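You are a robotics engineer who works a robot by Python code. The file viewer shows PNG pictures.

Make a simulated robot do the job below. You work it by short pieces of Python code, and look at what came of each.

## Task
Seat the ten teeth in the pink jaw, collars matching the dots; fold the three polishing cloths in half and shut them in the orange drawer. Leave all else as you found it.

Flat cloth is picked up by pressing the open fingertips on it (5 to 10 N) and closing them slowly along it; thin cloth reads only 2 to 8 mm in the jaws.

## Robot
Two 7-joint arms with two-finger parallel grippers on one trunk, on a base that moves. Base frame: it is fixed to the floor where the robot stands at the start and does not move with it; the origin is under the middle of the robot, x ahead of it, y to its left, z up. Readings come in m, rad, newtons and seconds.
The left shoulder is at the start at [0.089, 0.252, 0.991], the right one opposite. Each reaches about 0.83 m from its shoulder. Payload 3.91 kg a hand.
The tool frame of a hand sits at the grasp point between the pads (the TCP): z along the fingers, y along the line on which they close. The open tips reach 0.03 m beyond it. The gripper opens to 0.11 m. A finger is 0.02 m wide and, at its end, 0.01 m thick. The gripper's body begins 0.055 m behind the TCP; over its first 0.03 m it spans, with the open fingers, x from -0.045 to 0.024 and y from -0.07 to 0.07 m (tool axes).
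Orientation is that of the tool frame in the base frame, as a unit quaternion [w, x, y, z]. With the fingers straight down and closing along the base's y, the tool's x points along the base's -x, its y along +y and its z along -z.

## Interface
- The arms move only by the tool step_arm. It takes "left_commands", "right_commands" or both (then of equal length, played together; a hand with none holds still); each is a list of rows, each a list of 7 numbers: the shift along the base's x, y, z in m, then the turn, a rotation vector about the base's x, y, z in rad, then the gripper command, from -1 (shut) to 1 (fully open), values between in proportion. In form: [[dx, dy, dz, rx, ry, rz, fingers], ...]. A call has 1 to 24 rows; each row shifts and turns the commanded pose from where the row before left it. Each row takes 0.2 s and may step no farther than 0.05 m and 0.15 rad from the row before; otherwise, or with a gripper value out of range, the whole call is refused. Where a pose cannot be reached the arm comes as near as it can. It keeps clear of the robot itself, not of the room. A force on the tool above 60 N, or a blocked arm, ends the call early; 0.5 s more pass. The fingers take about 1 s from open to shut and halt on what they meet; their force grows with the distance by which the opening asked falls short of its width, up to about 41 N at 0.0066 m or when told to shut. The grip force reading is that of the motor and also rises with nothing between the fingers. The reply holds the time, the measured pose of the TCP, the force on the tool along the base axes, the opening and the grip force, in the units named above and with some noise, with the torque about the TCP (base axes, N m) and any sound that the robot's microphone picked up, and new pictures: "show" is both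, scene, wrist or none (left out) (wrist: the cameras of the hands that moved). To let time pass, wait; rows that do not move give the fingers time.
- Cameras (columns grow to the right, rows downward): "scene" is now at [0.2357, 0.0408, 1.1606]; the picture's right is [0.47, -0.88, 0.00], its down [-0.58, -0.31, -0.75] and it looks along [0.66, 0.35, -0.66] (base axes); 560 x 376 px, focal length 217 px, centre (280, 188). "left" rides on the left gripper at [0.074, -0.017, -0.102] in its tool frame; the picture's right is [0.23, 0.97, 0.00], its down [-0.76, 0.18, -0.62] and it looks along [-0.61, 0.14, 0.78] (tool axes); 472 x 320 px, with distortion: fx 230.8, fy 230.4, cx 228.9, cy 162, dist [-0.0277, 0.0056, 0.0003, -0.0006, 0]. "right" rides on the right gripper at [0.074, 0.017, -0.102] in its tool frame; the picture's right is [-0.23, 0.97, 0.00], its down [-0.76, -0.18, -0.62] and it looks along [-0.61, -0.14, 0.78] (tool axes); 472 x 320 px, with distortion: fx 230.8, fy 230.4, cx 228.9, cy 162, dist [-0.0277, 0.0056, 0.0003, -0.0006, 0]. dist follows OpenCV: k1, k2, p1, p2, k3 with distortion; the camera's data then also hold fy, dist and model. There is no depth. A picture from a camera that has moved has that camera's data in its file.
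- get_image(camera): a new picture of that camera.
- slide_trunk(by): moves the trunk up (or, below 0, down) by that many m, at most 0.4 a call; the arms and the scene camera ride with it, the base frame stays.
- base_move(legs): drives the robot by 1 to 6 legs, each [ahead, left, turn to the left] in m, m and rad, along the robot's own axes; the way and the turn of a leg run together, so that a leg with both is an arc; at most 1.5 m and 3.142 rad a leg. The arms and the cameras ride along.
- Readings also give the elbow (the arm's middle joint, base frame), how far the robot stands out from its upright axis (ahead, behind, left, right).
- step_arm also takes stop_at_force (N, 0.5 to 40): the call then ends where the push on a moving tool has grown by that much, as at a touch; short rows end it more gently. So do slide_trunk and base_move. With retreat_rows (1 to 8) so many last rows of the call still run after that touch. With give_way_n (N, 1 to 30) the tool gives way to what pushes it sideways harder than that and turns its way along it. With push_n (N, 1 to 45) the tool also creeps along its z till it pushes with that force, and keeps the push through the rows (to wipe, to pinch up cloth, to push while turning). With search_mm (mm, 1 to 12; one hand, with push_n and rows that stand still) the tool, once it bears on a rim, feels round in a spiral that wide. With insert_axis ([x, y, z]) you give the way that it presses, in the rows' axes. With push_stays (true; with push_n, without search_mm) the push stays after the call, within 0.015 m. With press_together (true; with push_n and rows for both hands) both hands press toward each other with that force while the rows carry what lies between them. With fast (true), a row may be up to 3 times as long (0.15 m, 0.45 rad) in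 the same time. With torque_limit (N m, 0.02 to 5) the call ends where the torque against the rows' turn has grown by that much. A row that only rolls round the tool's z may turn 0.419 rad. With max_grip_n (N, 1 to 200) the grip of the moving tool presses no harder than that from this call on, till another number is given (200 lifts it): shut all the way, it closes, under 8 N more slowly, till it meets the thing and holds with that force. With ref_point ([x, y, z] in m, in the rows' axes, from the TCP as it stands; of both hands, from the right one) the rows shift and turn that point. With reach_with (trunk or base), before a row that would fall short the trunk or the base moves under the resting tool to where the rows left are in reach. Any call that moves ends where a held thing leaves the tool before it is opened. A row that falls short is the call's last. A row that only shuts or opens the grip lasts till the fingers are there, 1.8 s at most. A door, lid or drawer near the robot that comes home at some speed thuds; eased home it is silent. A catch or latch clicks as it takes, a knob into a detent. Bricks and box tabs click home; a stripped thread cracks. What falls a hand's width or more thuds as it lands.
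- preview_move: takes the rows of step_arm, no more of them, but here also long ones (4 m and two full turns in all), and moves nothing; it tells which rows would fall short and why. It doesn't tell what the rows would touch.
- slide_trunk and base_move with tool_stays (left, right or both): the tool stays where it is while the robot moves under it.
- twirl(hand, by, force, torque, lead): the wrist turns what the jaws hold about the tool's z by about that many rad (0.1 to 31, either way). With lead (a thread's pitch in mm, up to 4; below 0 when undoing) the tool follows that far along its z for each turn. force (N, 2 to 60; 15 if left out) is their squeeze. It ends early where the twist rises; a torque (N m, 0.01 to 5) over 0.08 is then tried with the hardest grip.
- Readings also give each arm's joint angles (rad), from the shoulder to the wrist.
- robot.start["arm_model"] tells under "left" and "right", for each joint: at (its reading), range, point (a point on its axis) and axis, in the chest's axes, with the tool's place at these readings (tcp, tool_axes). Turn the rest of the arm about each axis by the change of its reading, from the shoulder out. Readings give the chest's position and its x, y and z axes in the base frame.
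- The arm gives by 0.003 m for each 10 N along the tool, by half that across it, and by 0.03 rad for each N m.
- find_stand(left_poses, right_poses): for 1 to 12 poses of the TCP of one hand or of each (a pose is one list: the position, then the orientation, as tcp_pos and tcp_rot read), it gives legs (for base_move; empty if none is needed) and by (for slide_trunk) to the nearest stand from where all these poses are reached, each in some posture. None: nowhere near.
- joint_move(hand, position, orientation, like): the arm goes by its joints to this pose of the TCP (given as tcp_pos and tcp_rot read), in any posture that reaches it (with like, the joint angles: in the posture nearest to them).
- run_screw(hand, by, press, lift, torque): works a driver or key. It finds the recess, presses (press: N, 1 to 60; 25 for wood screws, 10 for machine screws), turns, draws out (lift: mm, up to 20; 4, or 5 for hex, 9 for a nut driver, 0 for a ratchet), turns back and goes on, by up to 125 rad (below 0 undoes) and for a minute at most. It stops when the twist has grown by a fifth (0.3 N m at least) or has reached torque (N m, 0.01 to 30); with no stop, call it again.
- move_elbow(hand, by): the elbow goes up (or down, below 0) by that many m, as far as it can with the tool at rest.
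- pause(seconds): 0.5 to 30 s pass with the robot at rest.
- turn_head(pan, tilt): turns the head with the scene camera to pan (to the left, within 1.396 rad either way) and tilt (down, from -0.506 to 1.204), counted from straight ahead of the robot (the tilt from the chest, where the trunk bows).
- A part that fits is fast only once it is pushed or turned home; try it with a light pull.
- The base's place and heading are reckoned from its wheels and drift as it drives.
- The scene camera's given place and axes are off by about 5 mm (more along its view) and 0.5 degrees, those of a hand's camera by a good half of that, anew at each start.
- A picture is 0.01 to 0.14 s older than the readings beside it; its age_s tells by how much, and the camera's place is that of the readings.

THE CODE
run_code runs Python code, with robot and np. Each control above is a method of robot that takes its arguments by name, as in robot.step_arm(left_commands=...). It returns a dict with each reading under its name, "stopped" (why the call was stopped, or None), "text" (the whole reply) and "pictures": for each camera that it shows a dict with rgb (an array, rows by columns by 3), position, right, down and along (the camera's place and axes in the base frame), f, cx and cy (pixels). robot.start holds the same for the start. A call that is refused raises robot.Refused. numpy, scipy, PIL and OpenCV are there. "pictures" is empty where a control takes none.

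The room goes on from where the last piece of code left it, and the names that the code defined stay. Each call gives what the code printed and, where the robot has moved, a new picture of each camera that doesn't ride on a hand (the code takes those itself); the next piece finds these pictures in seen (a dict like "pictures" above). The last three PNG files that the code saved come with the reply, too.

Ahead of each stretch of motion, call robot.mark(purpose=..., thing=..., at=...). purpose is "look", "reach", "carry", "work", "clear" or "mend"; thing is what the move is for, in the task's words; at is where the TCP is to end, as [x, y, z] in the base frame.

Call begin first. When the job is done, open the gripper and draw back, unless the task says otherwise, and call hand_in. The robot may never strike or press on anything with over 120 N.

Request:
begin()

```text
The code runs in /workdir/runs/start0.
t: 0.0
left_tcp_pos: [0.4075, 0.454, 0.8972]
left_tcp_rot: [-0.004, 0.001, 1.0, 0.0]
left_wrist_force: [0.0, 0.0, 0.0]
left_wrist_torque: [0.0, 0.0, 0.0]
left_finger_gap: 0.1098
left_finger_force: 0.1
left_joint angles: [-0.129, 1.651, 1.025, 2.026, 1.747, -1.787, 0.536]
left_elbow: [0.137, 0.5822, 1.0191]
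right_tcp_pos: [0.4594, 0.0408, 0.905]
right_tcp_rot: [0.001, -0.001, 1.0, -0.001]
right_wrist_force: [0.0, 0.0, 0.0]
right_wrist_torque: [0.0, 0.0, 0.0]
right_finger_gap: 0.1098
right_finger_force: 0.0
right_joint angles: [2.374, 0.119, -1.456, 1.63, -1.393, 1.696, -1.611]
right_elbow: [0.4181, -0.2621, 1.0519]
trunk travel left (down, up): [-0.25, 0.264]
robot x, y, heading: [-0.0007, 0.0016, 0.0]
stands out: [0.51, 0.32, 0.65, 0.32]
chest position: [0.0734, -0.0, 1.0032]
chest axes: [[0.807, 0.0, -0.5906], [0.0, 1.0, 0.0], [0.5906, 0.0, 0.807]]
head pan, tilt: [0.489, 0.721]
at 0 s; pictures: scene
```

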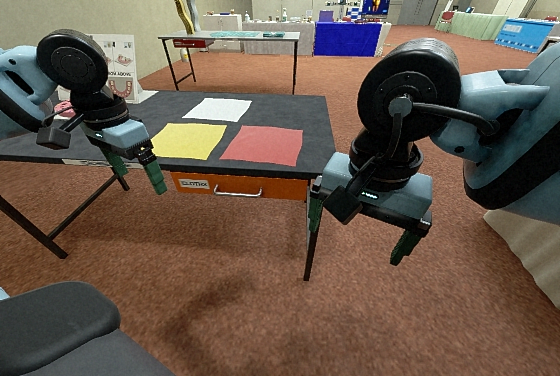

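```python
import os, json
from PIL import Image
print(os.getcwd())
s=robot.start
for k,v in s.items():
    if k not in('pictures',): print(k, v)
print({k:{a:b for a,b in p.items() if a!='rgb'} for k,p in s['pictures'].items()})
def save(p,name,sc=2):
    im=Image.fromarray(p['rgb']); im=im.resize((im.width*sc,im.height*sc),Image.BICUBIC); im.save(name)
for c in ['scene','left','right']:
    r=robot.get_image(camera=c)
    print(r.keys())
    p=r['pictures'][c]
    print({a:b for a,b in p.items() if a!='rgb'})
    save(p,c+'.png')
```

```text
/workdir/runs/start0
stopped None
text t: 0.0
left_tcp_pos: [0.4075, 0.454, 0.8972]
left_tcp_rot: [-0.004, 0.001, 1.0, 0.0]
left_wrist_force: [0.0, 0.0, 0.0]
left_wrist_torque: [0.0, 0.0, 0.0]
left_finger_gap: 0.1098
left_finger_force: 0.1
left_joint angles: [-0.129, 1.651, 1.025, 2.026, 1.747, -1.787, 0.536]
left_elbow: [0.137, 0.5822, 1.0191]
right_tcp_pos: [0.4594, 0.0408, 0.905]
right_tcp_rot: [0.001, -0.001, 1.0, -0.001]
right_wrist_force: [0.0, 0.0, 0.0]
right_wrist_torque: [0.0, 0.0, 0.0]
right_finger_gap: 0.1098
right_finger_force: 0.0
right_joint angles: [2.374, 0.119, -1.456, 1.63, -1.393, 1.696, -1.611]
right_elbow: [0.4181, -0.2621, 1.0519]
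trunk travel left (down, up): [-0.25, 0.264]
robot x, y, heading: [-0.0007, 0.0016, 0.0]
stands out: [0.51, 0.32, 0.65, 0.32]
chest position: [0.0734, -0.0, 1.0032]
chest axes: [[0.807, 0.0, -0.5906], [0.0, 1.0, 0.0], [0.5906, 0.0, 0.807]]
head pan, tilt: [0.489, 0.721]
t 0.0
left_tcp_pos [0.4075, 0.454, 0.8972]
left_tcp_rot [-0.004, 0.001, 1.0, 0.0]
left_wrist_force [0.0, 0.0, 0.0]
left_wrist_torque [0.0, 0.0, 0.0]
left_finger_gap 0.1098
left_finger_force 0.1
left_joint angles [-0.129, 1.651, 1.025, 2.026, 1.747, -1.787, 0.536]
left_elbow [0.137, 0.5822, 1.0191]
right_tcp_pos [0.4594, 0.0408, 0.905]
right_tcp_rot [0.001, -0.001, 1.0, -0.001]
right_wrist_force [0.0, 0.0, 0.0]
right_wrist_torque [0.0, 0.0, 0.0]
right_finger_gap 0.1098
right_finger_force 0.0
right_joint angles [2.374, 0.119, -1.456, 1.63, -1.393, 1.696, -1.611]
right_elbow [0.4181, -0.2621, 1.0519]
trunk travel left (down, up) [-0.25, 0.264]
robot x, y, heading [-0.0007, 0.0016, 0.0]
stands out [0.51, 0.32, 0.65, 0.32]
chest position [0.0734, -0.0, 1.0032]
chest axes [[0.807, 0.0, -0.5906], [0.0, 1.0, 0.0], [0.5906, 0.0, 0.807]]
head pan, tilt [0.489, 0.721]
arm_model {'left': {'at': [-0.12898, 1.65091, 1.02486, 2.0265, 1.74655, -1.78669, 0.53634], 'range': [[-1.15192, 2.96706], [-0.40143, 2.56563], [-2.56563, 2.56563], [0.03491, 2.51327], [-2.86234, 2.86234], [-2.00713, 2.00713], [-3.00197, 3.00197]], 'point': [[0.02, 0.182, 0.0], [0.02, 0.252, 0.0], [0.021, 0.3515, 0.0079], [0.0422, 0.5817, 0.0497], [0.1053, 0.5585, 0.1274], [0.2215, 0.454, 0.2661], [0.2536, 0.454, 0.2214]], 'axis': [[0.0, -1.0, 0.0], [0.9917, 0.0, -0.1286], [-0.0103, -0.9968, -0.0793], [0.781, 0.0415, -0.6231], [-0.5562, 0.5001, -0.6638], [-0.4163, -0.8589, -0.2983], [-0.5834, 0.0007, 0.8122]], 'slides': [False, False, False, False, False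, False, False], 'tcp': [0.3324, 0.4539, 0.1117], 'tool_axes': [[-0.8122, 0.0013, -0.5834], [0.0015, 1.0, 0.0002], [0.5834, -0.0007, -0.8122]]}, 'right': {'at': [2.37435, 0.11833, -1.4556, 1.62996, -1.39312, 1.69594, -1.61111], 'range': [[-1.15192, 2.96706], [-0.40143, 2.56563], [-2.56563, 2.56563], [0.03491, 2.51327], [-2.86234, 2.86234], [-2.00713, 2.00713], [-3.00197, 3.00197]], 'point': [[0.02, -0.182, 0.0], [0.02, -0.252, 0.0], [0.0888, -0.2638, 0.0714], [0.2494, -0.2617, 0.2428], [0.2659, -0.166, 0.2764], [0.2571, 0.0412, 0.3019], [0.2897, 0.0411, 0.2575]], 'axis': [[0.0, -1.0, 0.0], [0.7198, 0.0, -0.6942], [0.6894, -0.1181, 0.7147], [-0.7244, -0.1141, 0.6798], [-0.0421, 0.9917, 0.1216], [-0.8053, 0.0384, -0.5916], [0.592, -0.0018, -0.806]], 'slides': [False, False, False, False, False, False, False], 'tcp': [0.3696, 0.0408, 0.1487], 'tool_axes': [[-0.806, -0.002, -0.592], [-0.0005, 1.0, -0.0026], [0.592, -0.0018, -0.806]]}}
{'scene': {'position': array([0.2357, 0.0408, 1.1606]), 'right': array([ 0.4698, -0.8828,  0.    ]), 'down': array([-0.5824, -0.31  , -0.7515]), 'along': array([ 0.6634,  0.3531, -0.6597]), 'f': 217.4, 'cx': 280.0, 'cy': 188.0, 'age_s': 0.075}, 'right': {'position': array([0.3842, 0.0584, 1.0074]), 'right': array([ 0.2253,  0.9743, -0.0011]), 'down': array([ 0.7604, -0.1752,  0.6253]), 'along': array([ 0.6091, -0.1417, -0.7803]), 'f': 230.8, 'cx': 228.9, 'cy': 162.0, 'fy': 230.4, 'dist': array([-0.0277,  0.0056,  0.0003, -0.0006,  0.    ]), 'model': 'radial', 'age_s': 0.069}, 'left': {'position': array([0.3351, 0.4352, 1.    ]), 'right': array([-0.2258,  0.9741,  0.0014]), 'down': array([0.7669, 0.1769, 0.617 ]), 'along': array([ 0.6007,  0.1404, -0.7871]), 'f': 230.8, 'cx': 228.9, 'cy': 162.0, 'fy': 230.4, 'dist': array([-0.0277,  0.0056,  0.0003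, -0.0006,  0.    ]), 'model': 'radial', 'age_s': 0.061}}
dict_keys(['stopped', 'text', 'taken', 'pictures'])
{'position': array([0.2357, 0.0408, 1.1606]), 'right': array([ 0.4698, -0.8828,  0.    ]), 'down': array([-0.5824, -0.31  , -0.7515]), 'along': array([ 0.6634,  0.3531, -0.6597]), 'f': 217.4, 'cx': 280.0, 'cy': 188.0, 'age_s': 0.075}
dict_keys(['stopped', 'text', 'taken', 'pictures'])
{'position': array([0.3351, 0.4352, 1.    ]), 'right': array([-0.2258,  0.9741,  0.0014]), 'down': array([0.7669, 0.1769, 0.617 ]), 'along': array([ 0.6007,  0.1404, -0.7871]), 'f': 230.8, 'cx': 228.9, 'cy': 162.0, 'fy': 230.4, 'dist': array([-0.0277,  0.0056,  0.0003, -0.0006,  0.    ]), 'model': 'radial', 'age_s': 0.061}
dict_keys(['stopped', 'text', 'taken', 'pictures'])
{'position': array([0.3842, 0.0584, 1.0074]), 'right': array([ 0.2253,  0.9743, -0.0011]), 'down': array([ 0.7604, -0.1752,  0.6253]), 'along': array([ 0.6091, -0.1417, -0.7803]), 'f': 230.8, 'cx': 228.9, 'cy': 162.0, 'fy': 230.4, 'dist': array([-0.0277,  0.0056,  0.0003, -0.0006,  0.    ]), 'model': 'radial', 'age_s': 0.069}
at 0 s; pictures: scene.png, left.png, right.png
```

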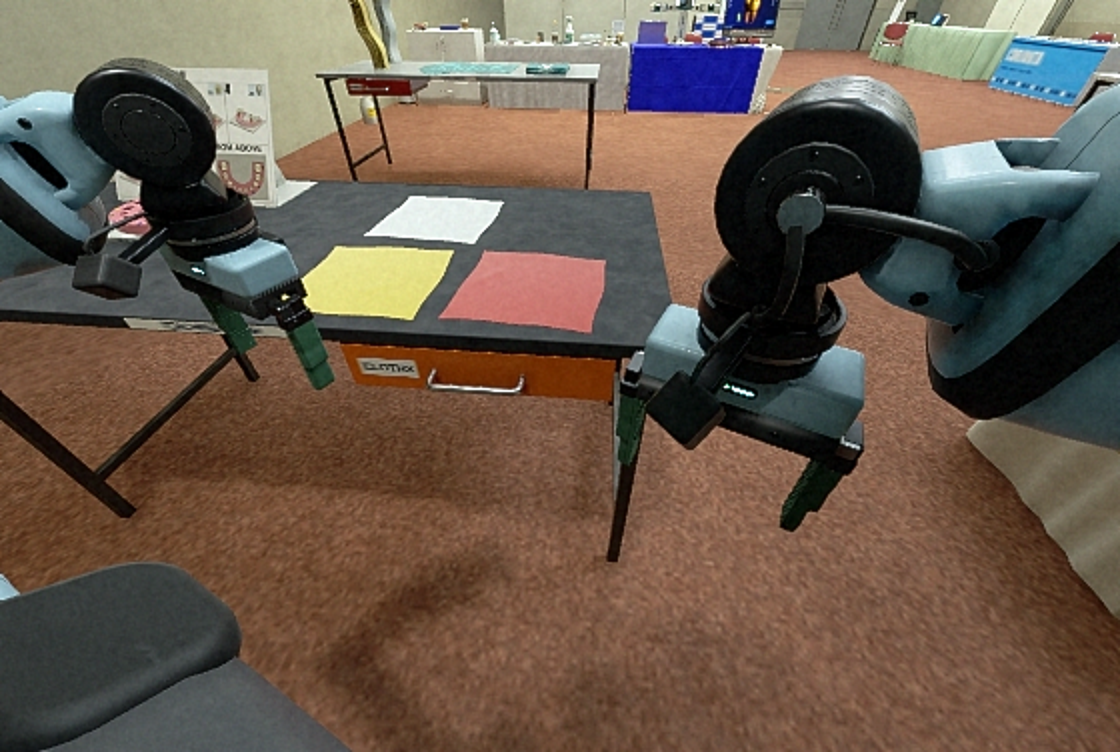

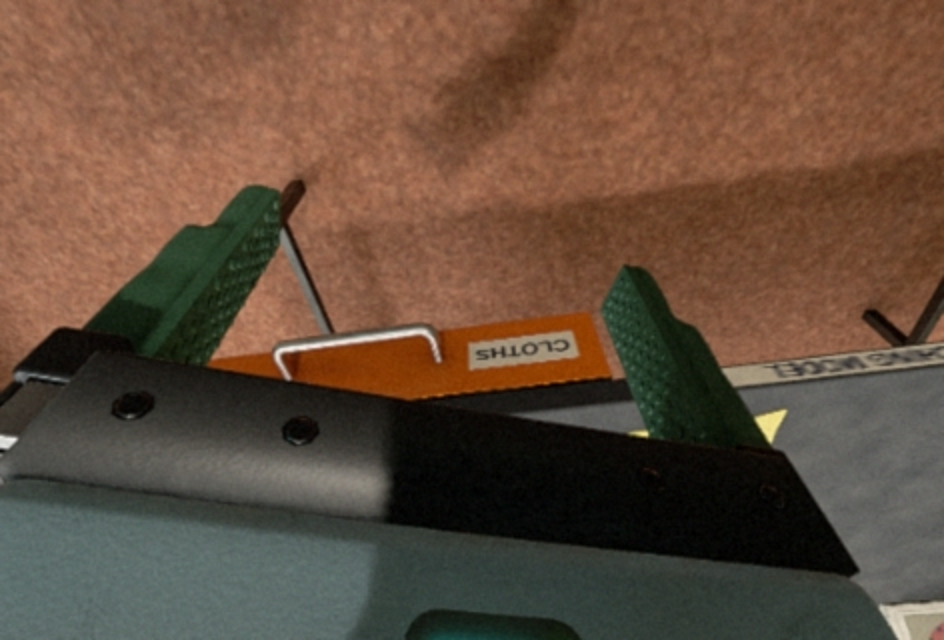

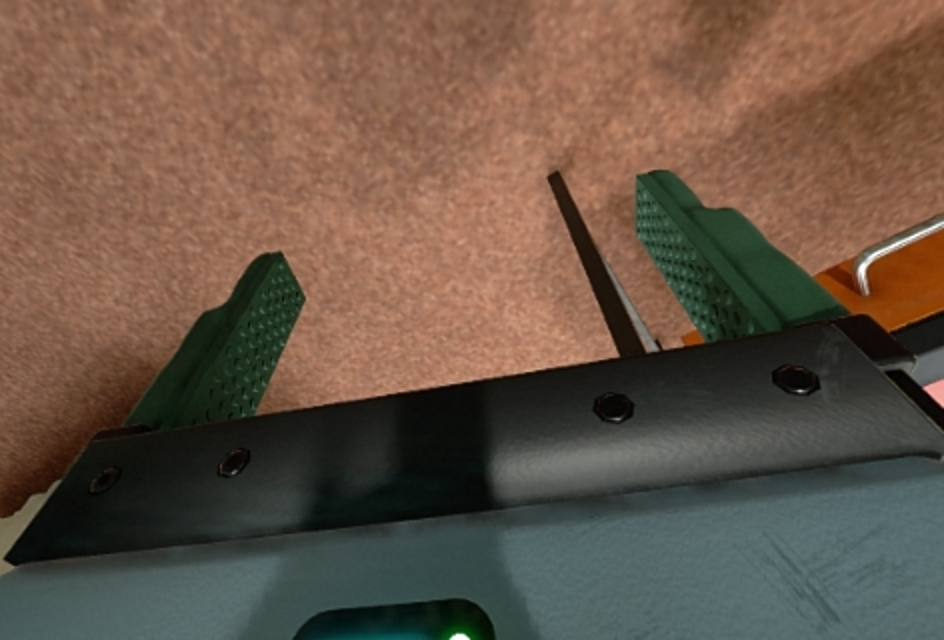

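```python
import cv2
from scipy.spatial.transform import Rotation as Rot
np.set_printoptions(precision=4,suppress=True,linewidth=150)
def ray(p,u,v):
    if 'dist' in p:
        K=np.array([[p['f'],0,p['cx']],[0,p['fy'],p['cy']],[0,0,1]])
        x,y=cv2.undistortPoints(np.array([[[u,v]]],float),K,np.array(p['dist']))[0,0]
    else:
        x,y=(u-p['cx'])/p['f'],(v-p['cy'])/p['f']
    d=p['along']+x*p['right']+y*p['down']
    return np.array(p['position']),d/np.linalg.norm(d)
def onz(p,u,v,z):
    o,d=ray(p,u,v); return o+d*(z-o[2])/d[2]
def proj(p,X):
    X=np.atleast_2d(np.array(X,float))-p['position']
    c=np.stack([X@p['right'],X@p['down'],X@p['along']],1)
    if 'dist' in p:
        K=np.array([[p['f'],0,p['cx']],[0,p['fy'],p['cy']],[0,0,1]])
        return cv2.projectPoints(c,np.zeros(3),np.zeros(3),K,np.array(p['dist']))[0][:,0]
    return np.stack([p['cx']+p['f']*c[:,0]/c[:,2],p['cy']+p['f']*c[:,1]/c[:,2]],1)
def tri(obs):
    A=np.zeros((3,3));b=np.zeros(3);R=[]
    for p,u,v in obs:
        o,d=ray(p,u,v);M=np.eye(3)-np.outer(d,d);A+=M;b+=M@o;R.append((o,M))
    X=np.linalg.solve(A,b)
    return X,[round(float(np.linalg.norm(M@(X-o))),4) for o,M in R]
def pic(c): return robot.get_image(camera=c)['pictures'][c]
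def crop(p,name,box,sc=6,grid=10,rot=False):
    from PIL import ImageDraw
    rgb=p['rgb'] if isinstance(p,dict) else p
    x0,y0,x1,y1=box
    im=Image.fromarray(rgb).crop(box).resize(((x1-x0)*sc,(y1-y0)*sc),Image.BICUBIC)
    d=ImageDraw.Draw(im)
    if grid:
        for x in range((x0//grid+1)*grid,x1,grid):
            d.line([((x-x0+.5)*sc,0),((x-x0+.5)*sc,8)],fill=(0,255,255)); d.text(((x-x0+.5)*sc+2,8),str(x),fill=(0,255,255))
        for y in range((y0//grid+1)*grid,y1,grid):
            d.line([(0,(y-y0+.5)*sc),(8,(y-y0+.5)*sc)],fill=(0,255,255)); d.text((10,(y-y0+.5)*sc-5),str(y),fill=(0,255,255))
    im.save(name)
S0=pic('scene');L0=pic('left');R0=pic('right')
print('label TL',tri([(S0,359/2,357/2),(L0,580/2,359/2)]))
print('handle L base',tri([(S0,435/2,370/2),(L0,440/2,362/2)]))
print('handle R base',tri([(S0,524/2,376/2),(L0,290/2,379/2),(R0,866/2,295/2)]))
print('yellow corner? leg',tri([(S0,612/2,560/2),(L0,296/2,183/2),(R0,554/2,174/2)]))
for z in (0.72,0.75,0.78):
    print(z,[onz(S0,u/2,v/2,z) for u,v in [(0,311),(642,346),(651,193),(320,182)]])
crop(S0,'a.png',(40,20,200,130),6)
```

```text
label TL (array([0.5742, 0.5989, 0.7077]), [0.0018, 0.0018])
handle L base (array([0.6247, 0.4856, 0.6863]), [0.0022, 0.0022])
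handle R base (array([0.6821, 0.349 , 0.6853]), [0.0033, 0.0036, 0.0023])
yellow corner? leg (array([0.7871, 0.1771, 0.0198]), [0.0008, 0.006, 0.0054])
0.72 [array([0.3527, 1.2776, 0.72  ]), array([0.8099, 0.1916, 0.72  ]), array([1.5275, 0.4242, 0.72  ]), array([1.1375, 1.3701, 0.72  ])]
0.75 [array([0.3448, 1.1934, 0.75  ]), array([0.7708, 0.1813, 0.75  ]), array([1.4396, 0.3981, 0.75  ]), array([1.0761, 1.2796, 0.75  ])]
0.78 [array([0.3368, 1.1092, 0.78  ]), array([0.7317, 0.171 , 0.78  ]), array([1.3516, 0.372 , 0.78  ]), array([1.0147, 1.1891, 0.78  ])]
at 0 s; pictures: a.png
```

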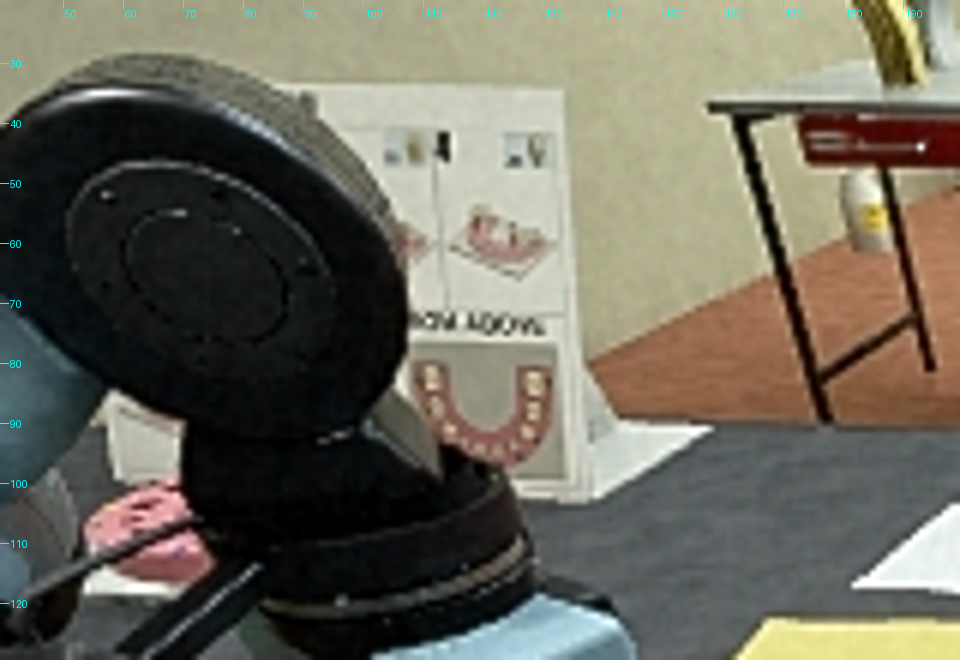

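```python
robot.mark(purpose='look',thing='pink jaw and teeth',at=[0.4075,0.454,0.8972])
r=robot.turn_head(pan=1.25,tilt=0.1)
print(r['text'])
S1=r['pictures']['scene']; save(S1,'scene.png')
```

```text
t: 1.5
left_tcp_pos: [0.4075, 0.454, 0.8972]
left_tcp_rot: [-0.004, 0.001, 1.0, 0.0]
left_wrist_force: [-0.3, 0.0, -0.2]
left_wrist_torque: [0.0, -0.03, 0.0]
left_finger_gap: 0.1098
left_finger_force: 0.1
left_joint angles: [-0.129, 1.651, 1.025, 2.026, 1.747, -1.787, 0.536]
left_elbow: [0.137, 0.5822, 1.0191]
right_tcp_pos: [0.4594, 0.0408, 0.9051]
right_tcp_rot: [0.001, -0.001, 1.0, -0.001]
right_wrist_force: [0.0, -0.1, -0.1]
right_wrist_torque: [0.01, -0.01, 0.0]
right_finger_gap: 0.1098
right_finger_force: 0.0
right_joint angles: [2.374, 0.119, -1.456, 1.63, -1.393, 1.696, -1.611]
right_elbow: [0.4181, -0.2621, 1.0519]
trunk travel left (down, up): [-0.25, 0.264]
robot x, y, heading: [-0.0007, 0.0016, 0.0]
stands out: [0.51, 0.32, 0.65, 0.32]
chest position: [0.0734, -0.0, 1.0032]
chest axes: [[0.807, 0.0, -0.5906], [0.0, 1.0, 0.0], [0.5906, 0.0, 0.807]]
head pan, tilt: [1.25, 0.099]
at 2 s; pictures: scene, scene.png
```

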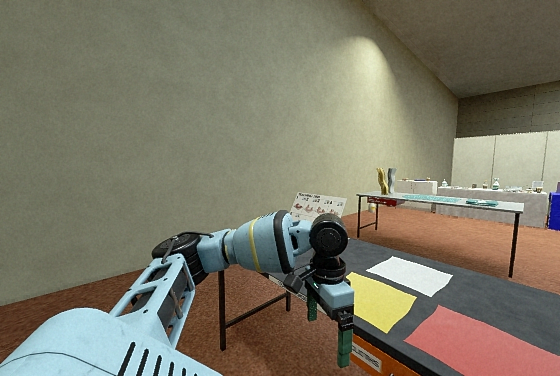

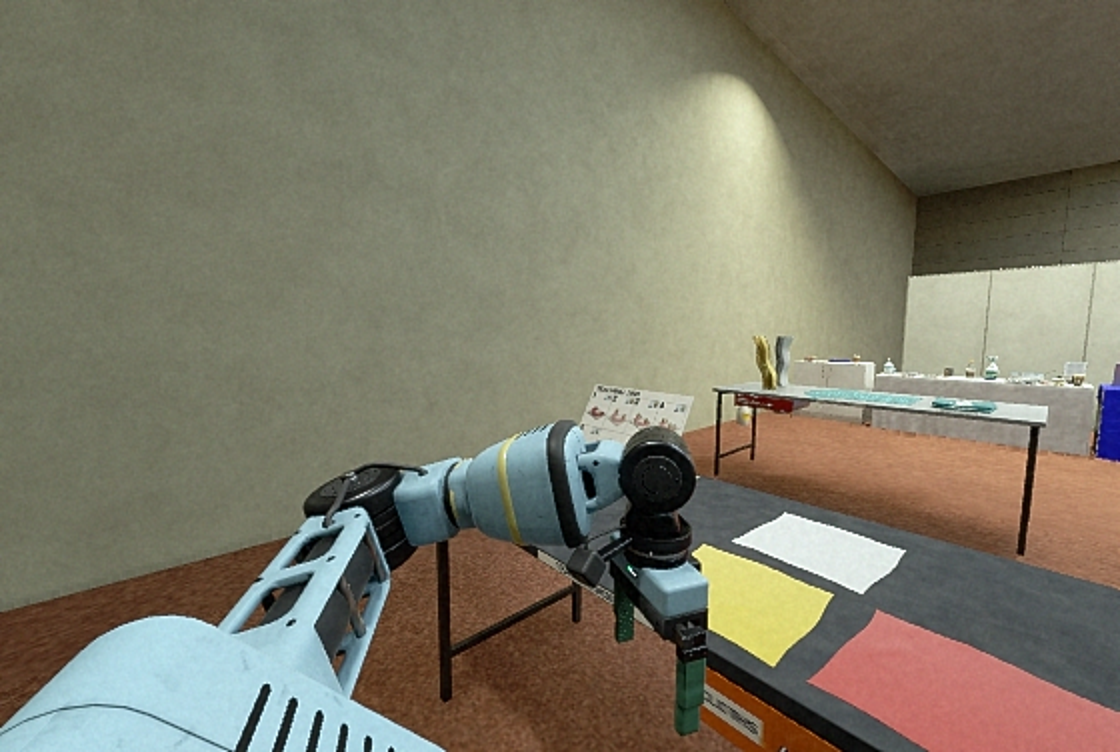

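```python
print({a:b for a,b in S1.items() if a!='rgb'})
print('wall',onz(S1,0,611/2,0),onz(S1,280/2,541/2,0))
print('legs',onz(S1,446/2,700/2,0),onz(S1,577/2,622/2,0), onz(S0,130/2,515/2,0),onz(S0,255/2,380/2,0))
print('jaw',onz(S0,62,110,0.77))
print('card',onz(S0,135,102,0.75),onz(S0,60,99,0.75))
for nm,pts in dict(yellow=[(336,246),(453,251),(414,320)],red=[(484,251),(606,260),(591,332),(439,317)],white=[(410,196),(504,201),(474,243),(364,235)]).items():
    print(nm,[onz(S0,u/2,v/2,0.75)[:2] for u,v in pts])
print('tri cloth',tri([(S0,414/2,320/2),(S1,775/2,667/2)]),tri([(S0,439/2,317/2),(S1,809/2,681/2)]))
```

```text
{'position': array([0.1893, 0.0907, 1.2191]), 'right': array([ 0.9487, -0.3162,  0.    ]), 'down': array([-0.0316, -0.0948, -0.995 ]), 'along': array([ 0.3146,  0.9439, -0.0999]), 'f': 217.4, 'cx': 280.0, 'cy': 188.0, 'age_s': 0.092}
wall [-1.5779  2.5759  0.    ] [-0.5979  2.9287  0.    ]
legs [0.2506 1.4762 0.    ] [0.8032 1.7053 0.    ] [0.252  1.4943 0.    ] [0.8076 1.7288 0.    ]
jaw [0.6375 1.3922 0.77  ]
card [0.8933 1.2469 0.75  ] [0.733  1.6426 0.75  ]
yellow [array([0.7978, 0.8909]), array([0.8976, 0.6511]), array([0.6592, 0.5437])]
red [array([0.9286, 0.5929]), array([1.0123, 0.347 ]), array([0.7674, 0.267 ]), array([0.686 , 0.5126])]
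white [array([1.1102, 0.9666]), array([1.1981, 0.7207]), array([0.9508, 0.6355]), array([0.8679, 0.8813])]
tri cloth (array([0.6262, 0.5051, 0.7812]), [0.0006, 0.0006]) (array([0.6397, 0.4651, 0.7907]), [0.0012, 0.0012])
at 2 s; pictures: none, as the robot has not moved
```

```python
th=0.398
U=np.array([np.cos(th),np.sin(th)]);V=np.array([-np.sin(th),np.cos(th)])
tgt=0.27*U+1.0*V
c,s_=np.cos(th/2),np.sin(th/2)
al=np.array([[c,s_],[-s_,c]])@tgt/(np.sin(th/2)/(th/2))
print(tgt,al)
robot.mark(purpose='reach',thing='teeth and pink jaw',at=list(tgt+0.4075*U+0.454*V)+[0.897])
r=robot.base_move(legs=[[float(al[0]),float(al[1]),th]])
print(r['text'])
r=robot.turn_head(pan=0.15,tilt=0.6)
S2=r['pictures']['scene']; save(S2,'scene.png')
```

```text
[-0.1387  1.0265] [0.0674 1.0405]
t: 10.8
left_tcp_pos: [0.0528, 1.591, 0.897]
left_tcp_rot: [-0.004, -0.204, 0.979, -0.002]
left_wrist_force: [0.3, 0.1, 0.1]
left_wrist_torque: [0.0, 0.04, 0.0]
left_finger_gap: 0.1098
left_finger_force: 0.1
left_joint angles: [-0.129, 1.651, 1.025, 2.026, 1.747, -1.787, 0.536]
left_elbow: [-0.246, 1.5992, 1.0189]
right_tcp_pos: [0.2659, 1.2333, 0.9052]
right_tcp_rot: [0.001, -0.205, 0.979, -0.001]
right_wrist_force: [-0.2, 0.2, 0.2]
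right_wrist_torque: [-0.02, -0.02, 0.0]
right_finger_gap: 0.1098
right_finger_force: 0.0
right_joint angles: [2.374, 0.119, -1.456, 1.63, -1.393, 1.696, -1.611]
right_elbow: [0.3491, 0.9389, 1.052]
trunk travel left (down, up): [-0.25, 0.264]
robot x, y, heading: [-0.1398, 1.0144, 0.411]
stands out: [0.51, 0.32, 0.65, 0.32]
chest position: [-0.0718, 1.0412, 1.0032]
chest axes: [[0.7395, 0.3232, -0.5905], [-0.4007, 0.9162, -0.0004], [0.5409, 0.2369, 0.8071]]
head pan, tilt: [1.25, 0.099]
at 13 s; pictures: scene, scene.png
```

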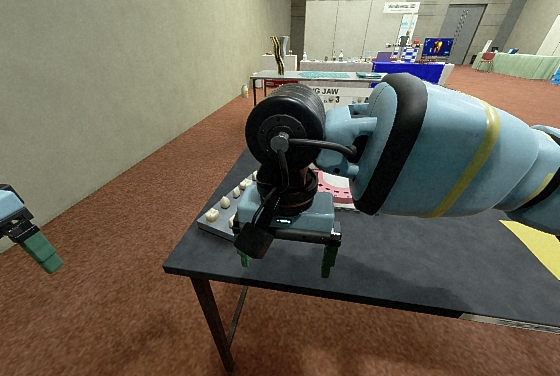

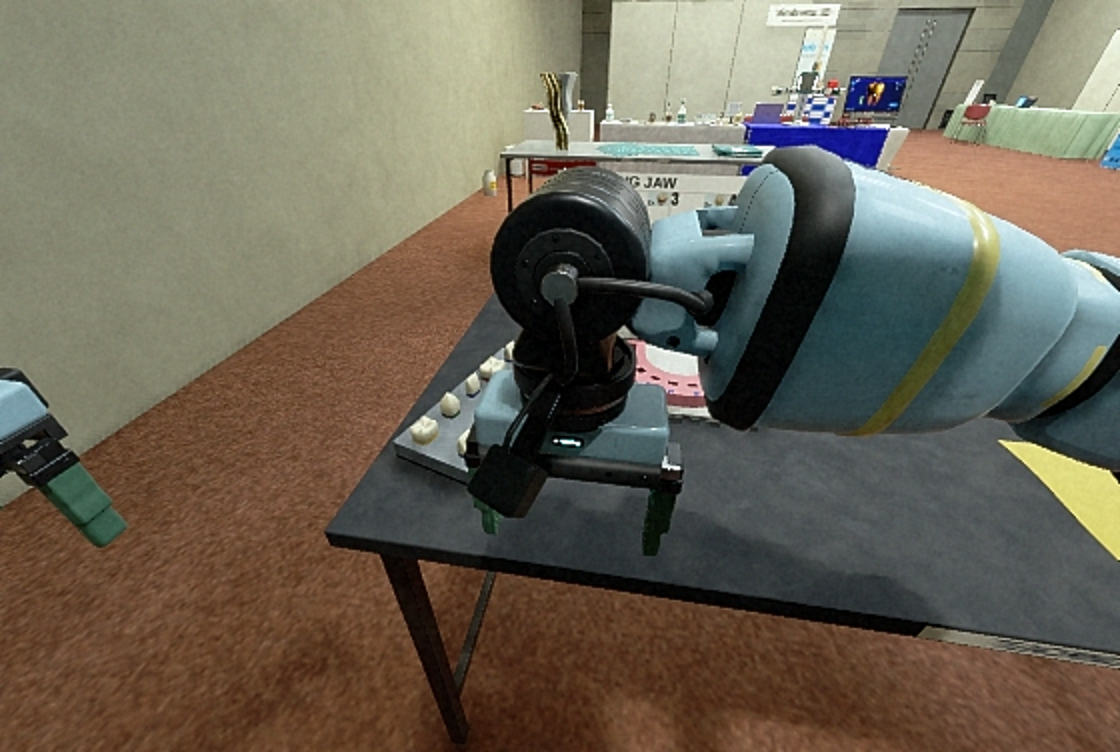

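```python
R2=pic('right'); save(R2,'right.png')
a=onz(S2,327/2,532/2,0.75);b=onz(S2,1120/2,646/2,0.75)
print(a,b,np.arctan2(b[0]-a[0],-(b[1]-a[1])))
print('tray',onz(S2,395/2,455/2,0.75),'jaw',onz(S2,680/2,395/2,0.78))
last=r
def qR(q): return Rot.from_quat([q[1],q[2],q[3],q[0]])
def Rq(R):
    q=R.as_quat(); return [q[3],q[0],q[1],q[2]]
def down(yaw):  # fingers down, camera on the -heading side
    return Rot.from_euler('z',yaw)*Rot.from_quat([0,1,0,0])
def rows_to(p0,R0,p1,R1,g,n=None,ds=0.04,da=0.12,ease=True):
    p0=np.array(p0,float);p1=np.array(p1,float)
    rv=(R1*R0.inv()).as_rotvec();d=p1-p0
    if n is None: n=max(1,int(np.ceil(max(np.linalg.norm(d)/ds,np.linalg.norm(rv)/da))))
    return [list(map(float,list(d/n)+list(rv/n)+[g])) for i in range(n)]
hd=0.411
Ur=np.array([np.cos(hd),np.sin(hd),0]);Vr=np.array([-np.sin(hd),np.cos(hd),0]);B=np.array([-0.1398,1.0144,0])
p1=B+0.42*Ur-0.36*Vr+[0,0,0.905]
rows=rows_to(last['right_tcp_pos'],down(hd),p1,down(hd),1.0)
print(robot.preview_move(right_commands=rows)['text'])
```

```text
[0.2013 1.508  0.75  ] [0.5099 0.7976 0.75  ] 0.4097391190588347
tray [0.3242 1.54   0.75  ] jaw [0.6199 1.2504 0.78  ]
every row is in reach
at 13 s; pictures: scene, right.png
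```

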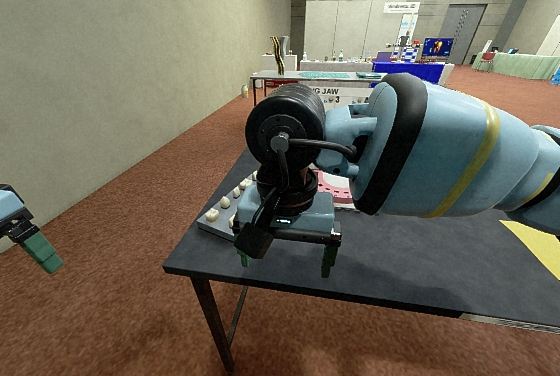

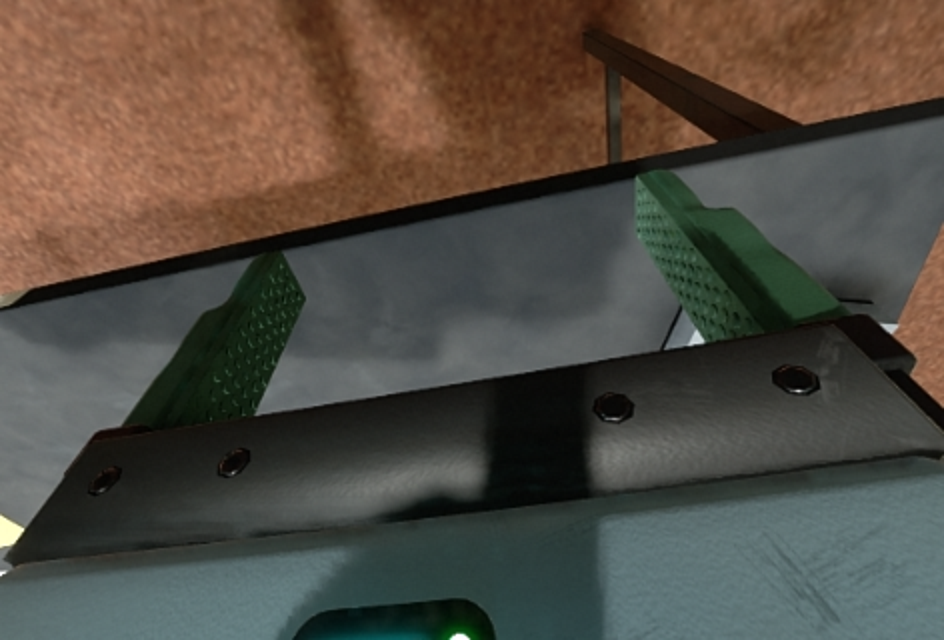

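```python
robot.mark(purpose='look',thing='pink jaw and teeth',at=list(p1))
r=robot.step_arm(right_commands=rows,show='scene');last=r
print(r['text'])
S3=r['pictures']['scene']; 
crop(S3,'a.png',(180,80,420,260),5,20)
```

```text
t: 15.2
left_tcp_pos: [0.0531, 1.5907, 0.8971]
left_tcp_rot: [-0.004, -0.205, 0.979, -0.002]
left_wrist_force: [-0.2, 0.0, -0.1]
left_wrist_torque: [0.0, -0.02, 0.01]
left_finger_gap: 0.1098
left_finger_force: 0.1
left_joint angles: [-0.133, 1.649, 1.021, 2.026, 1.744, -1.782, 0.536]
left_elbow: [-0.247, 1.599, 1.02]
right_tcp_pos: [0.389, 0.8516, 0.905]
right_tcp_rot: [0.0, -0.206, 0.978, 0.0]
right_wrist_force: [0.1, 0.1, 0.3]
right_wrist_torque: [-0.03, 0.01, 0.0]
right_finger_gap: 0.1098
right_finger_force: 0.0
right_joint angles: [2.271, 1.297, -1.311, 2.138, -1.375, 1.833, -2.274]
right_elbow: [0.2769, 0.5769, 1.009]
right joints allow a turn about the tool's z of: [5.236, -0.698]
trunk travel left (down, up): [-0.25, 0.264]
robot x, y, heading: [-0.1397, 1.0144, 0.411]
stands out: [0.47, 0.32, 0.65, 0.64]
chest position: [-0.0715, 1.0408, 1.0051]
chest axes: [[0.7404, 0.3237, -0.5891], [-0.4007, 0.9162, -0.0001], [0.5397, 0.2361, 0.8081]]
head pan, tilt: [0.152, 0.602]
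at 15 s; pictures: scene, a.png
```

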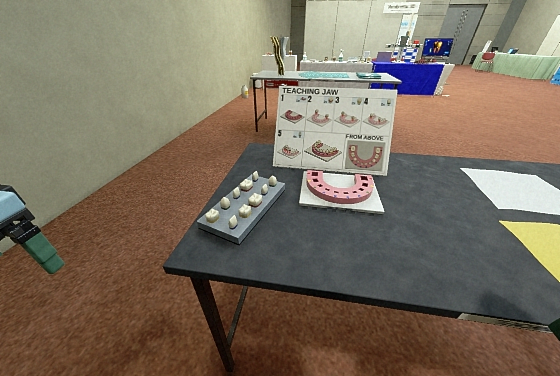

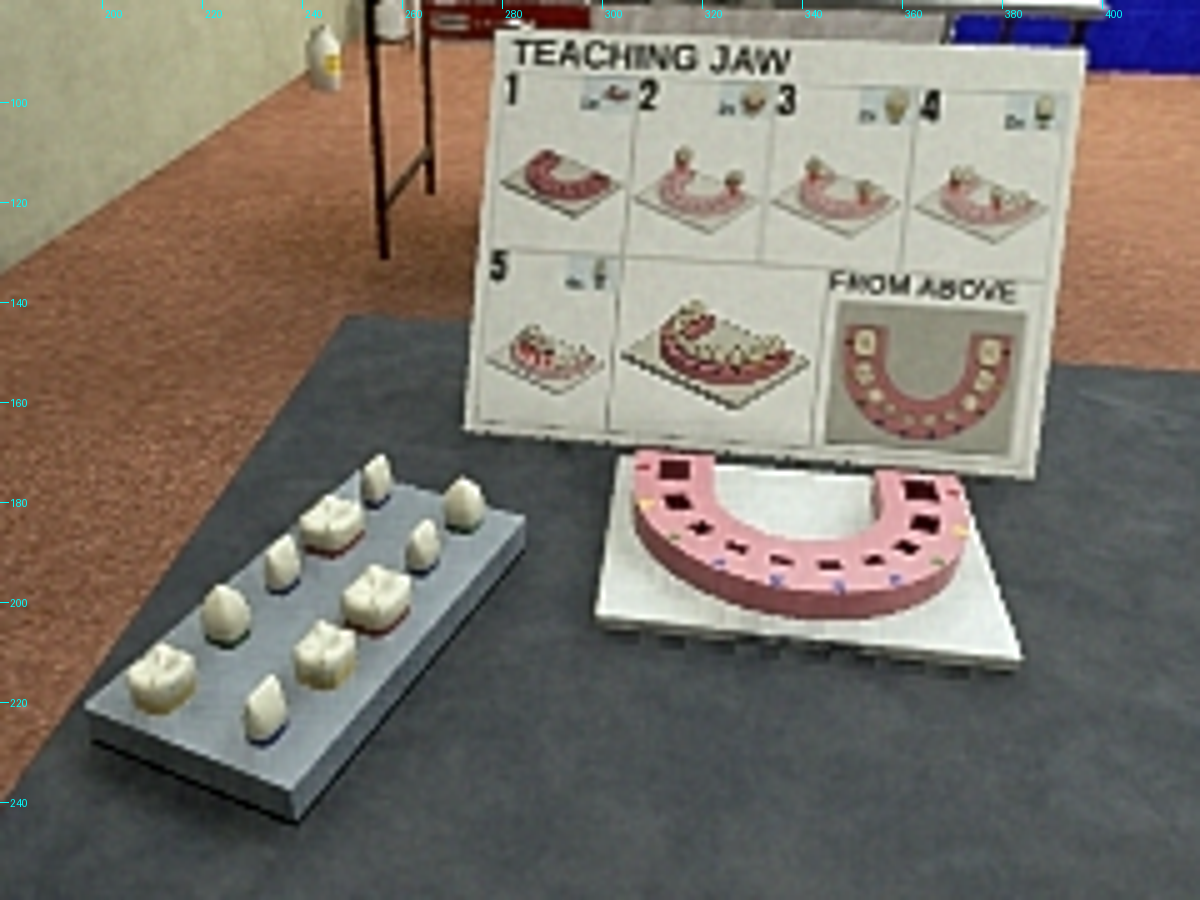

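```python
def avg(c,n=12):
    ps=[pic(c) for i in range(n)]
    p=dict(ps[-1]); p['f32']=np.mean([q['rgb'].astype(np.float32) for q in ps],0); p['rgb']=np.clip(p['f32']+.5,0,255).astype(np.uint8)
    for k in ('position','right','down','along'): p[k]=np.mean([q[k] for q in ps],0)
    p['sd']=float(np.mean(np.std([q['rgb'].astype(np.float32) for q in ps],0)))
    return p
S3=avg('scene');print(S3['sd'],S3['position'])
def rel(X,B=B,hd=hd):
    X=np.array(X)-B; return np.array([X[0]*np.cos(hd)+X[1]*np.sin(hd),-X[0]*np.sin(hd)+X[1]*np.cos(hd),X[2]])
f=lambda u,v:(180+u/5-.5,80+v/5-.5)
print('tray bottom',[rel(onz(S3,*f(u,v),0.75)) for u,v in [(90,742),(296,822),(526,545)]])
print('tray top',[rel(onz(S3,*f(u,v),0.77)) for u,v in [(86,708),(295,791),(526,517),(362,473)]])
print('plate',[rel(onz(S3,*f(u,v),0.758)) for u,v in [(596,617),(1021,658),(618,456)]])
print('card',[rel(onz(S3,*f(u,v),0.752)) for u,v in [(464,430),(1035,479)]])
print('sock',[rel(onz(S3,*f(u,v),0.785)) for u,v in [(675,469),(678,502),(700,527),(736,547),(780,560),(829,565),(874,560),(907,547),(925,524),(921,490)]])
crop(S3,'a.png',(270,82,400,180),9,20)
crop(S3,'b.png',(295,160,390,215),12,10)
crop(S3,'c.png',(192,165,292,248),11,10)
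```

```text
2.333285093307495 [0.0839 1.124  1.1734]
tray bottom [array([0.6353, 0.2973, 0.75  ]), array([0.5984, 0.1696, 0.75  ]), array([0.8582, 0.0887, 0.75  ])]
tray top [array([0.6406, 0.2977, 0.77  ]), array([0.6008, 0.1686, 0.77  ]), array([0.8626, 0.0895, 0.77  ]), array([0.9022, 0.2146, 0.77  ])]
plate [array([0.776 , 0.0342, 0.758 ]), array([ 0.7754, -0.2146,  0.758 ]), array([0.9761, 0.0339, 0.758 ])]
card [array([1.0096, 0.1598, 0.752 ]), array([ 0.9997, -0.2768,  0.752 ])]
sock [array([ 0.9166, -0.0083,  0.785 ]), array([ 0.8734, -0.0113,  0.785 ]), array([ 0.8452, -0.0259,  0.785 ]), array([ 0.8257, -0.0483,  0.785 ]), array([ 0.8155, -0.0749,  0.785 ]), array([ 0.8147, -0.1042,  0.785 ]), array([ 0.8244, -0.1322,  0.785 ]), array([ 0.8421, -0.1544,  0.785 ]), array([ 0.8709, -0.1699,  0.785 ]), array([ 0.9139, -0.1741,  0.785 ])]
at 15 s; pictures: a.png, b.png, c.png
```

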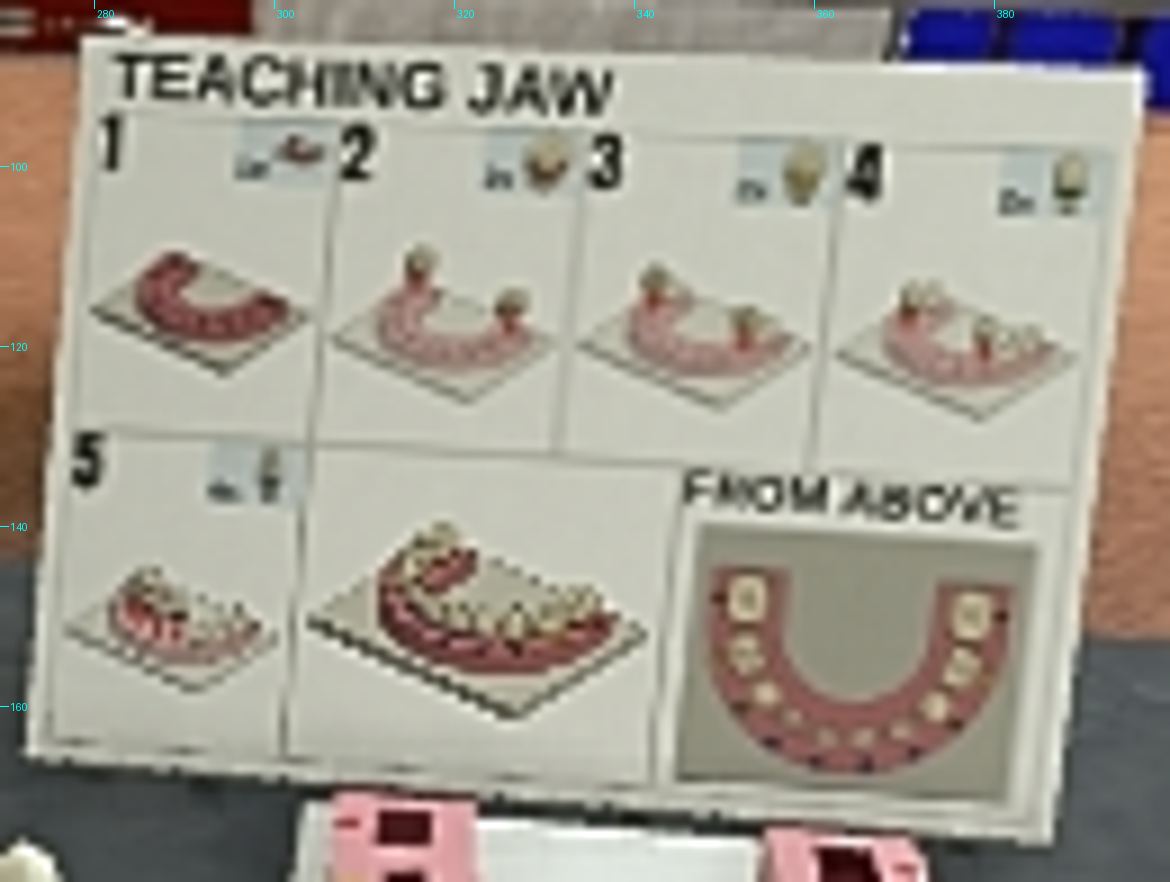

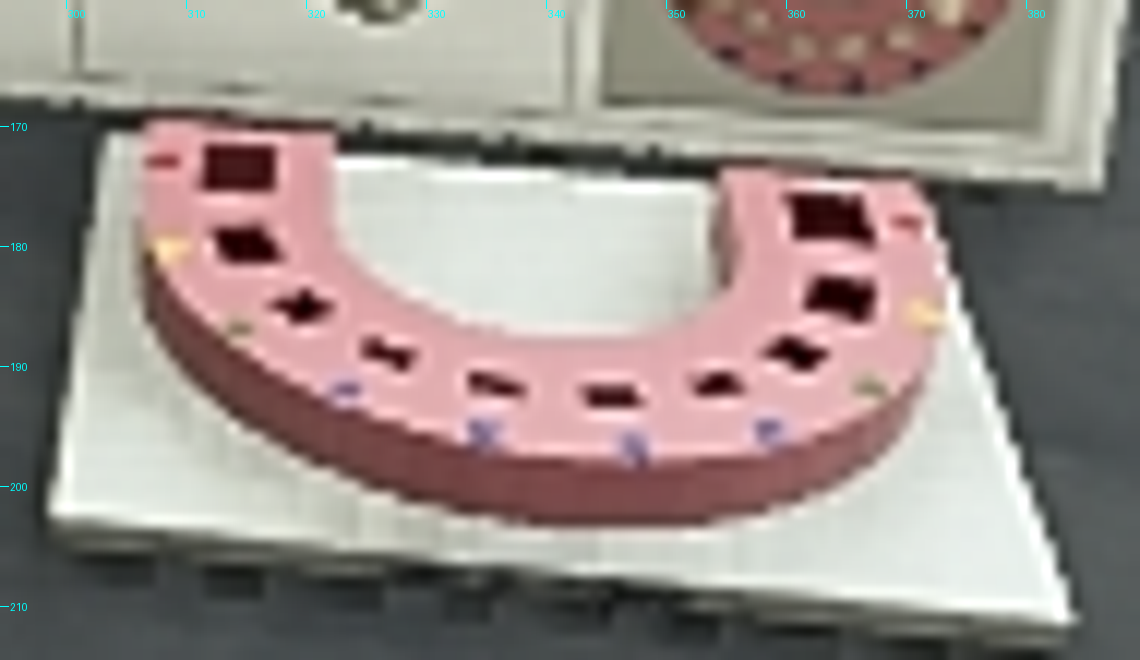

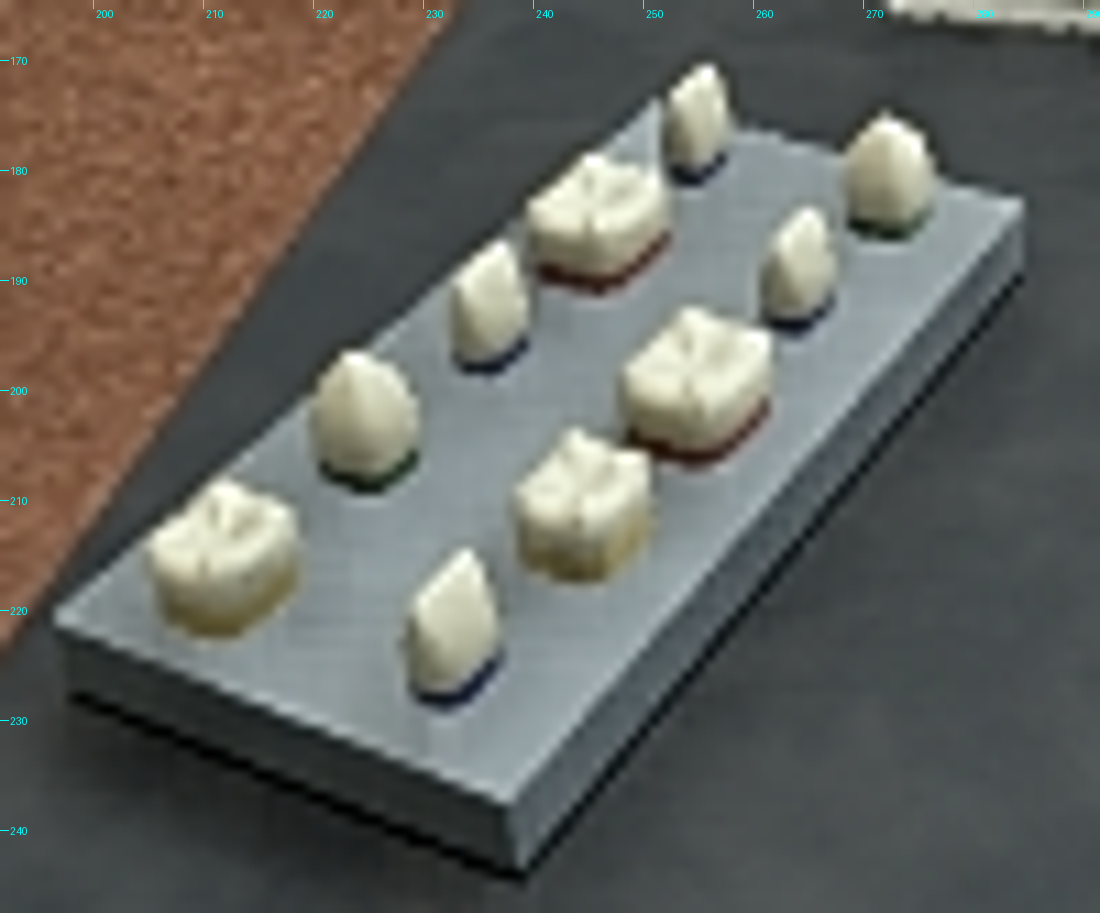

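```python
def W(u,v,z): return B+u*Ur+v*Vr+np.array([0,0,z])
def pose(u,v,z,yaw): return list(map(float,list(W(u,v,z))+Rq(down(hd+yaw))))
P=[pose(0.916,-0.008,0.82,0),pose(0.914,-0.174,0.82,0),pose(0.914,-0.174,0.88,0),pose(0.8155,-0.075,0.82,1.39),pose(0.815,-0.104,0.82,-1.39),pose(0.65,0.255,0.81,-0.29),pose(0.63,0.19,0.81,-0.29),pose(0.87,0.19,0.81,-0.29)]
r=robot.find_stand(left_poses=P);print(r)
AM=robot.start['arm_model']
def fk(hand,q):
    m=AM[hand];p=np.array(m['tcp']);R=np.array(m['tool_axes']).T
    pts=[np.array(x) for x in m['point']]
    for i in range(6,-1,-1):
        Ri=Rot.from_rotvec(np.array(m['axis'][i])/np.linalg.norm(m['axis'][i])*(q[i]-m['at'][i])).as_matrix()
        c=np.array(m['point'][i])
        p=c+Ri@(p-c);R=Ri@R
        for j in range(i+1,7): pts[j]=c+Ri@(pts[j]-c)
    return p,R,pts
C=np.array(last['chest axes']).T
p,R,pts=fk('right',last['right_joint angles']);print(C@p+last['chest position'],last['right_tcp_pos'],C@R)
for e in (0.035,0.3,0.6,0.9):
    q=list(AM['left']['at']);q[3]=e;p,R,pts=fk('left',q);print(e,np.linalg.norm(pts[5]-pts[1]),np.linalg.norm(p-pts[5]))
```

```text
{'stopped': None, 'text': 'legs: [[0.3, -0.225, 0.0], [0.0, 0.0, -0.262]]\nby: 0.0', 'legs': [[0.3, -0.225, 0.0], [0.0, 0.0, -0.262]], 'by': 0.0, 'pictures': {}}
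[0.3893 0.8516 0.9051] [0.389, 0.8516, 0.905] [[-0.9155 -0.4025  0.0014]
 [-0.4025  0.9154  0.0015]
 [-0.0019  0.0008 -1.0001]]
0.035 0.6409884248966238 0.1901004471325619
0.3 0.6418243947956689 0.19010044713256202
0.6 0.6292210371936048 0.19010044713256202
0.9 0.6025110812150832 0.19010044713256205
at 15 s; pictures: scene
```

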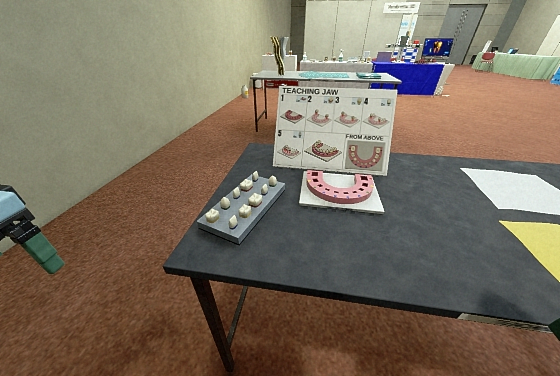

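```python
robot.mark(purpose='look',thing='teeth and pink jaw',at=list(last['left_tcp_pos']))
r=robot.turn_head(pan=0.4,tilt=0.95)
S4=r['pictures']['scene']; print(S4['position'],S4['along'])
print([rel(onz(S4,u,375,0.75)) for u in (280,400,559)],[rel(onz(S4,u,375,0.2)) for u in (280,400,559)])
```

```text
[0.0584 1.1292 1.1442] [ 0.4014  0.4217 -0.8131]
[array([0.1952, 0.0124, 0.75  ]), array([ 0.2595, -0.1402,  0.75  ]), array([ 0.3448, -0.3424,  0.75  ])] [array([ 0.15  , -0.0066,  0.2   ]), array([ 0.3041, -0.3722,  0.2   ]), array([ 0.5083, -0.8565,  0.2   ])]
at 16 s; pictures: scene
```

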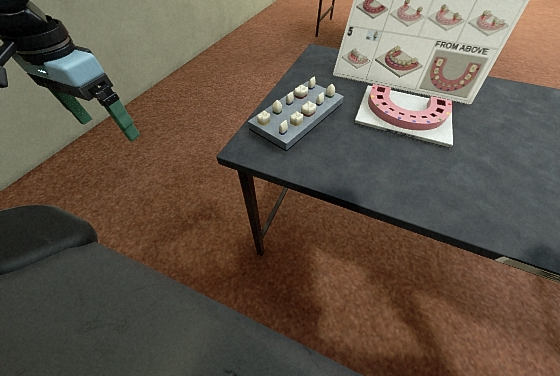

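```python
robot.mark(purpose='reach',thing='teeth',at=list(np.array(last['left_tcp_pos'])+0.27*Ur-0.25*Vr))
r=robot.base_move(legs=[[0.27,-0.25,0.0]],stop_at_force=None) if False else robot.base_move(legs=[[0.27,-0.25,0.0]])
last=r;print(r['text'])
S5=avg('scene');L5=avg('left')
save(S5,'scene.png');save(L5,'left.png')
```

```text
t: 19.3
left_tcp_pos: [0.3975, 1.4718, 0.8971]
left_tcp_rot: [-0.004, -0.204, 0.979, -0.002]
left_wrist_force: [0.1, -0.1, 0.2]
left_wrist_torque: [0.02, 0.02, 0.0]
left_finger_gap: 0.1098
left_finger_force: 0.0
left_joint angles: [-0.133, 1.651, 1.021, 2.026, 1.744, -1.782, 0.536]
left_elbow: [0.098, 1.4801, 1.02]
right_tcp_pos: [0.7337, 0.7334, 0.9051]
right_tcp_rot: [0.001, -0.205, 0.979, -0.001]
right_wrist_force: [-0.4, -0.2, 0.0]
right_wrist_torque: [0.04, -0.04, -0.01]
right_finger_gap: 0.1098
right_finger_force: 0.1
right_joint angles: [2.271, 1.293, -1.312, 2.138, -1.377, 1.834, -2.271]
right_elbow: [0.622, 0.458, 1.0089]
trunk travel left (down, up): [-0.252, 0.262]
robot x, y, heading: [0.2107, 0.8933, 0.416]
stands out: [0.47, 0.32, 0.65, 0.64]
chest position: [0.2728, 0.9219, 1.0052]
chest axes: [[0.7407, 0.3236, -0.5887], [-0.4007, 0.9162, -0.0005], [0.5392, 0.2363, 0.8083]]
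head pan, tilt: [0.398, 0.949]
at 19 s; pictures: scene, scene.png, left.png
```

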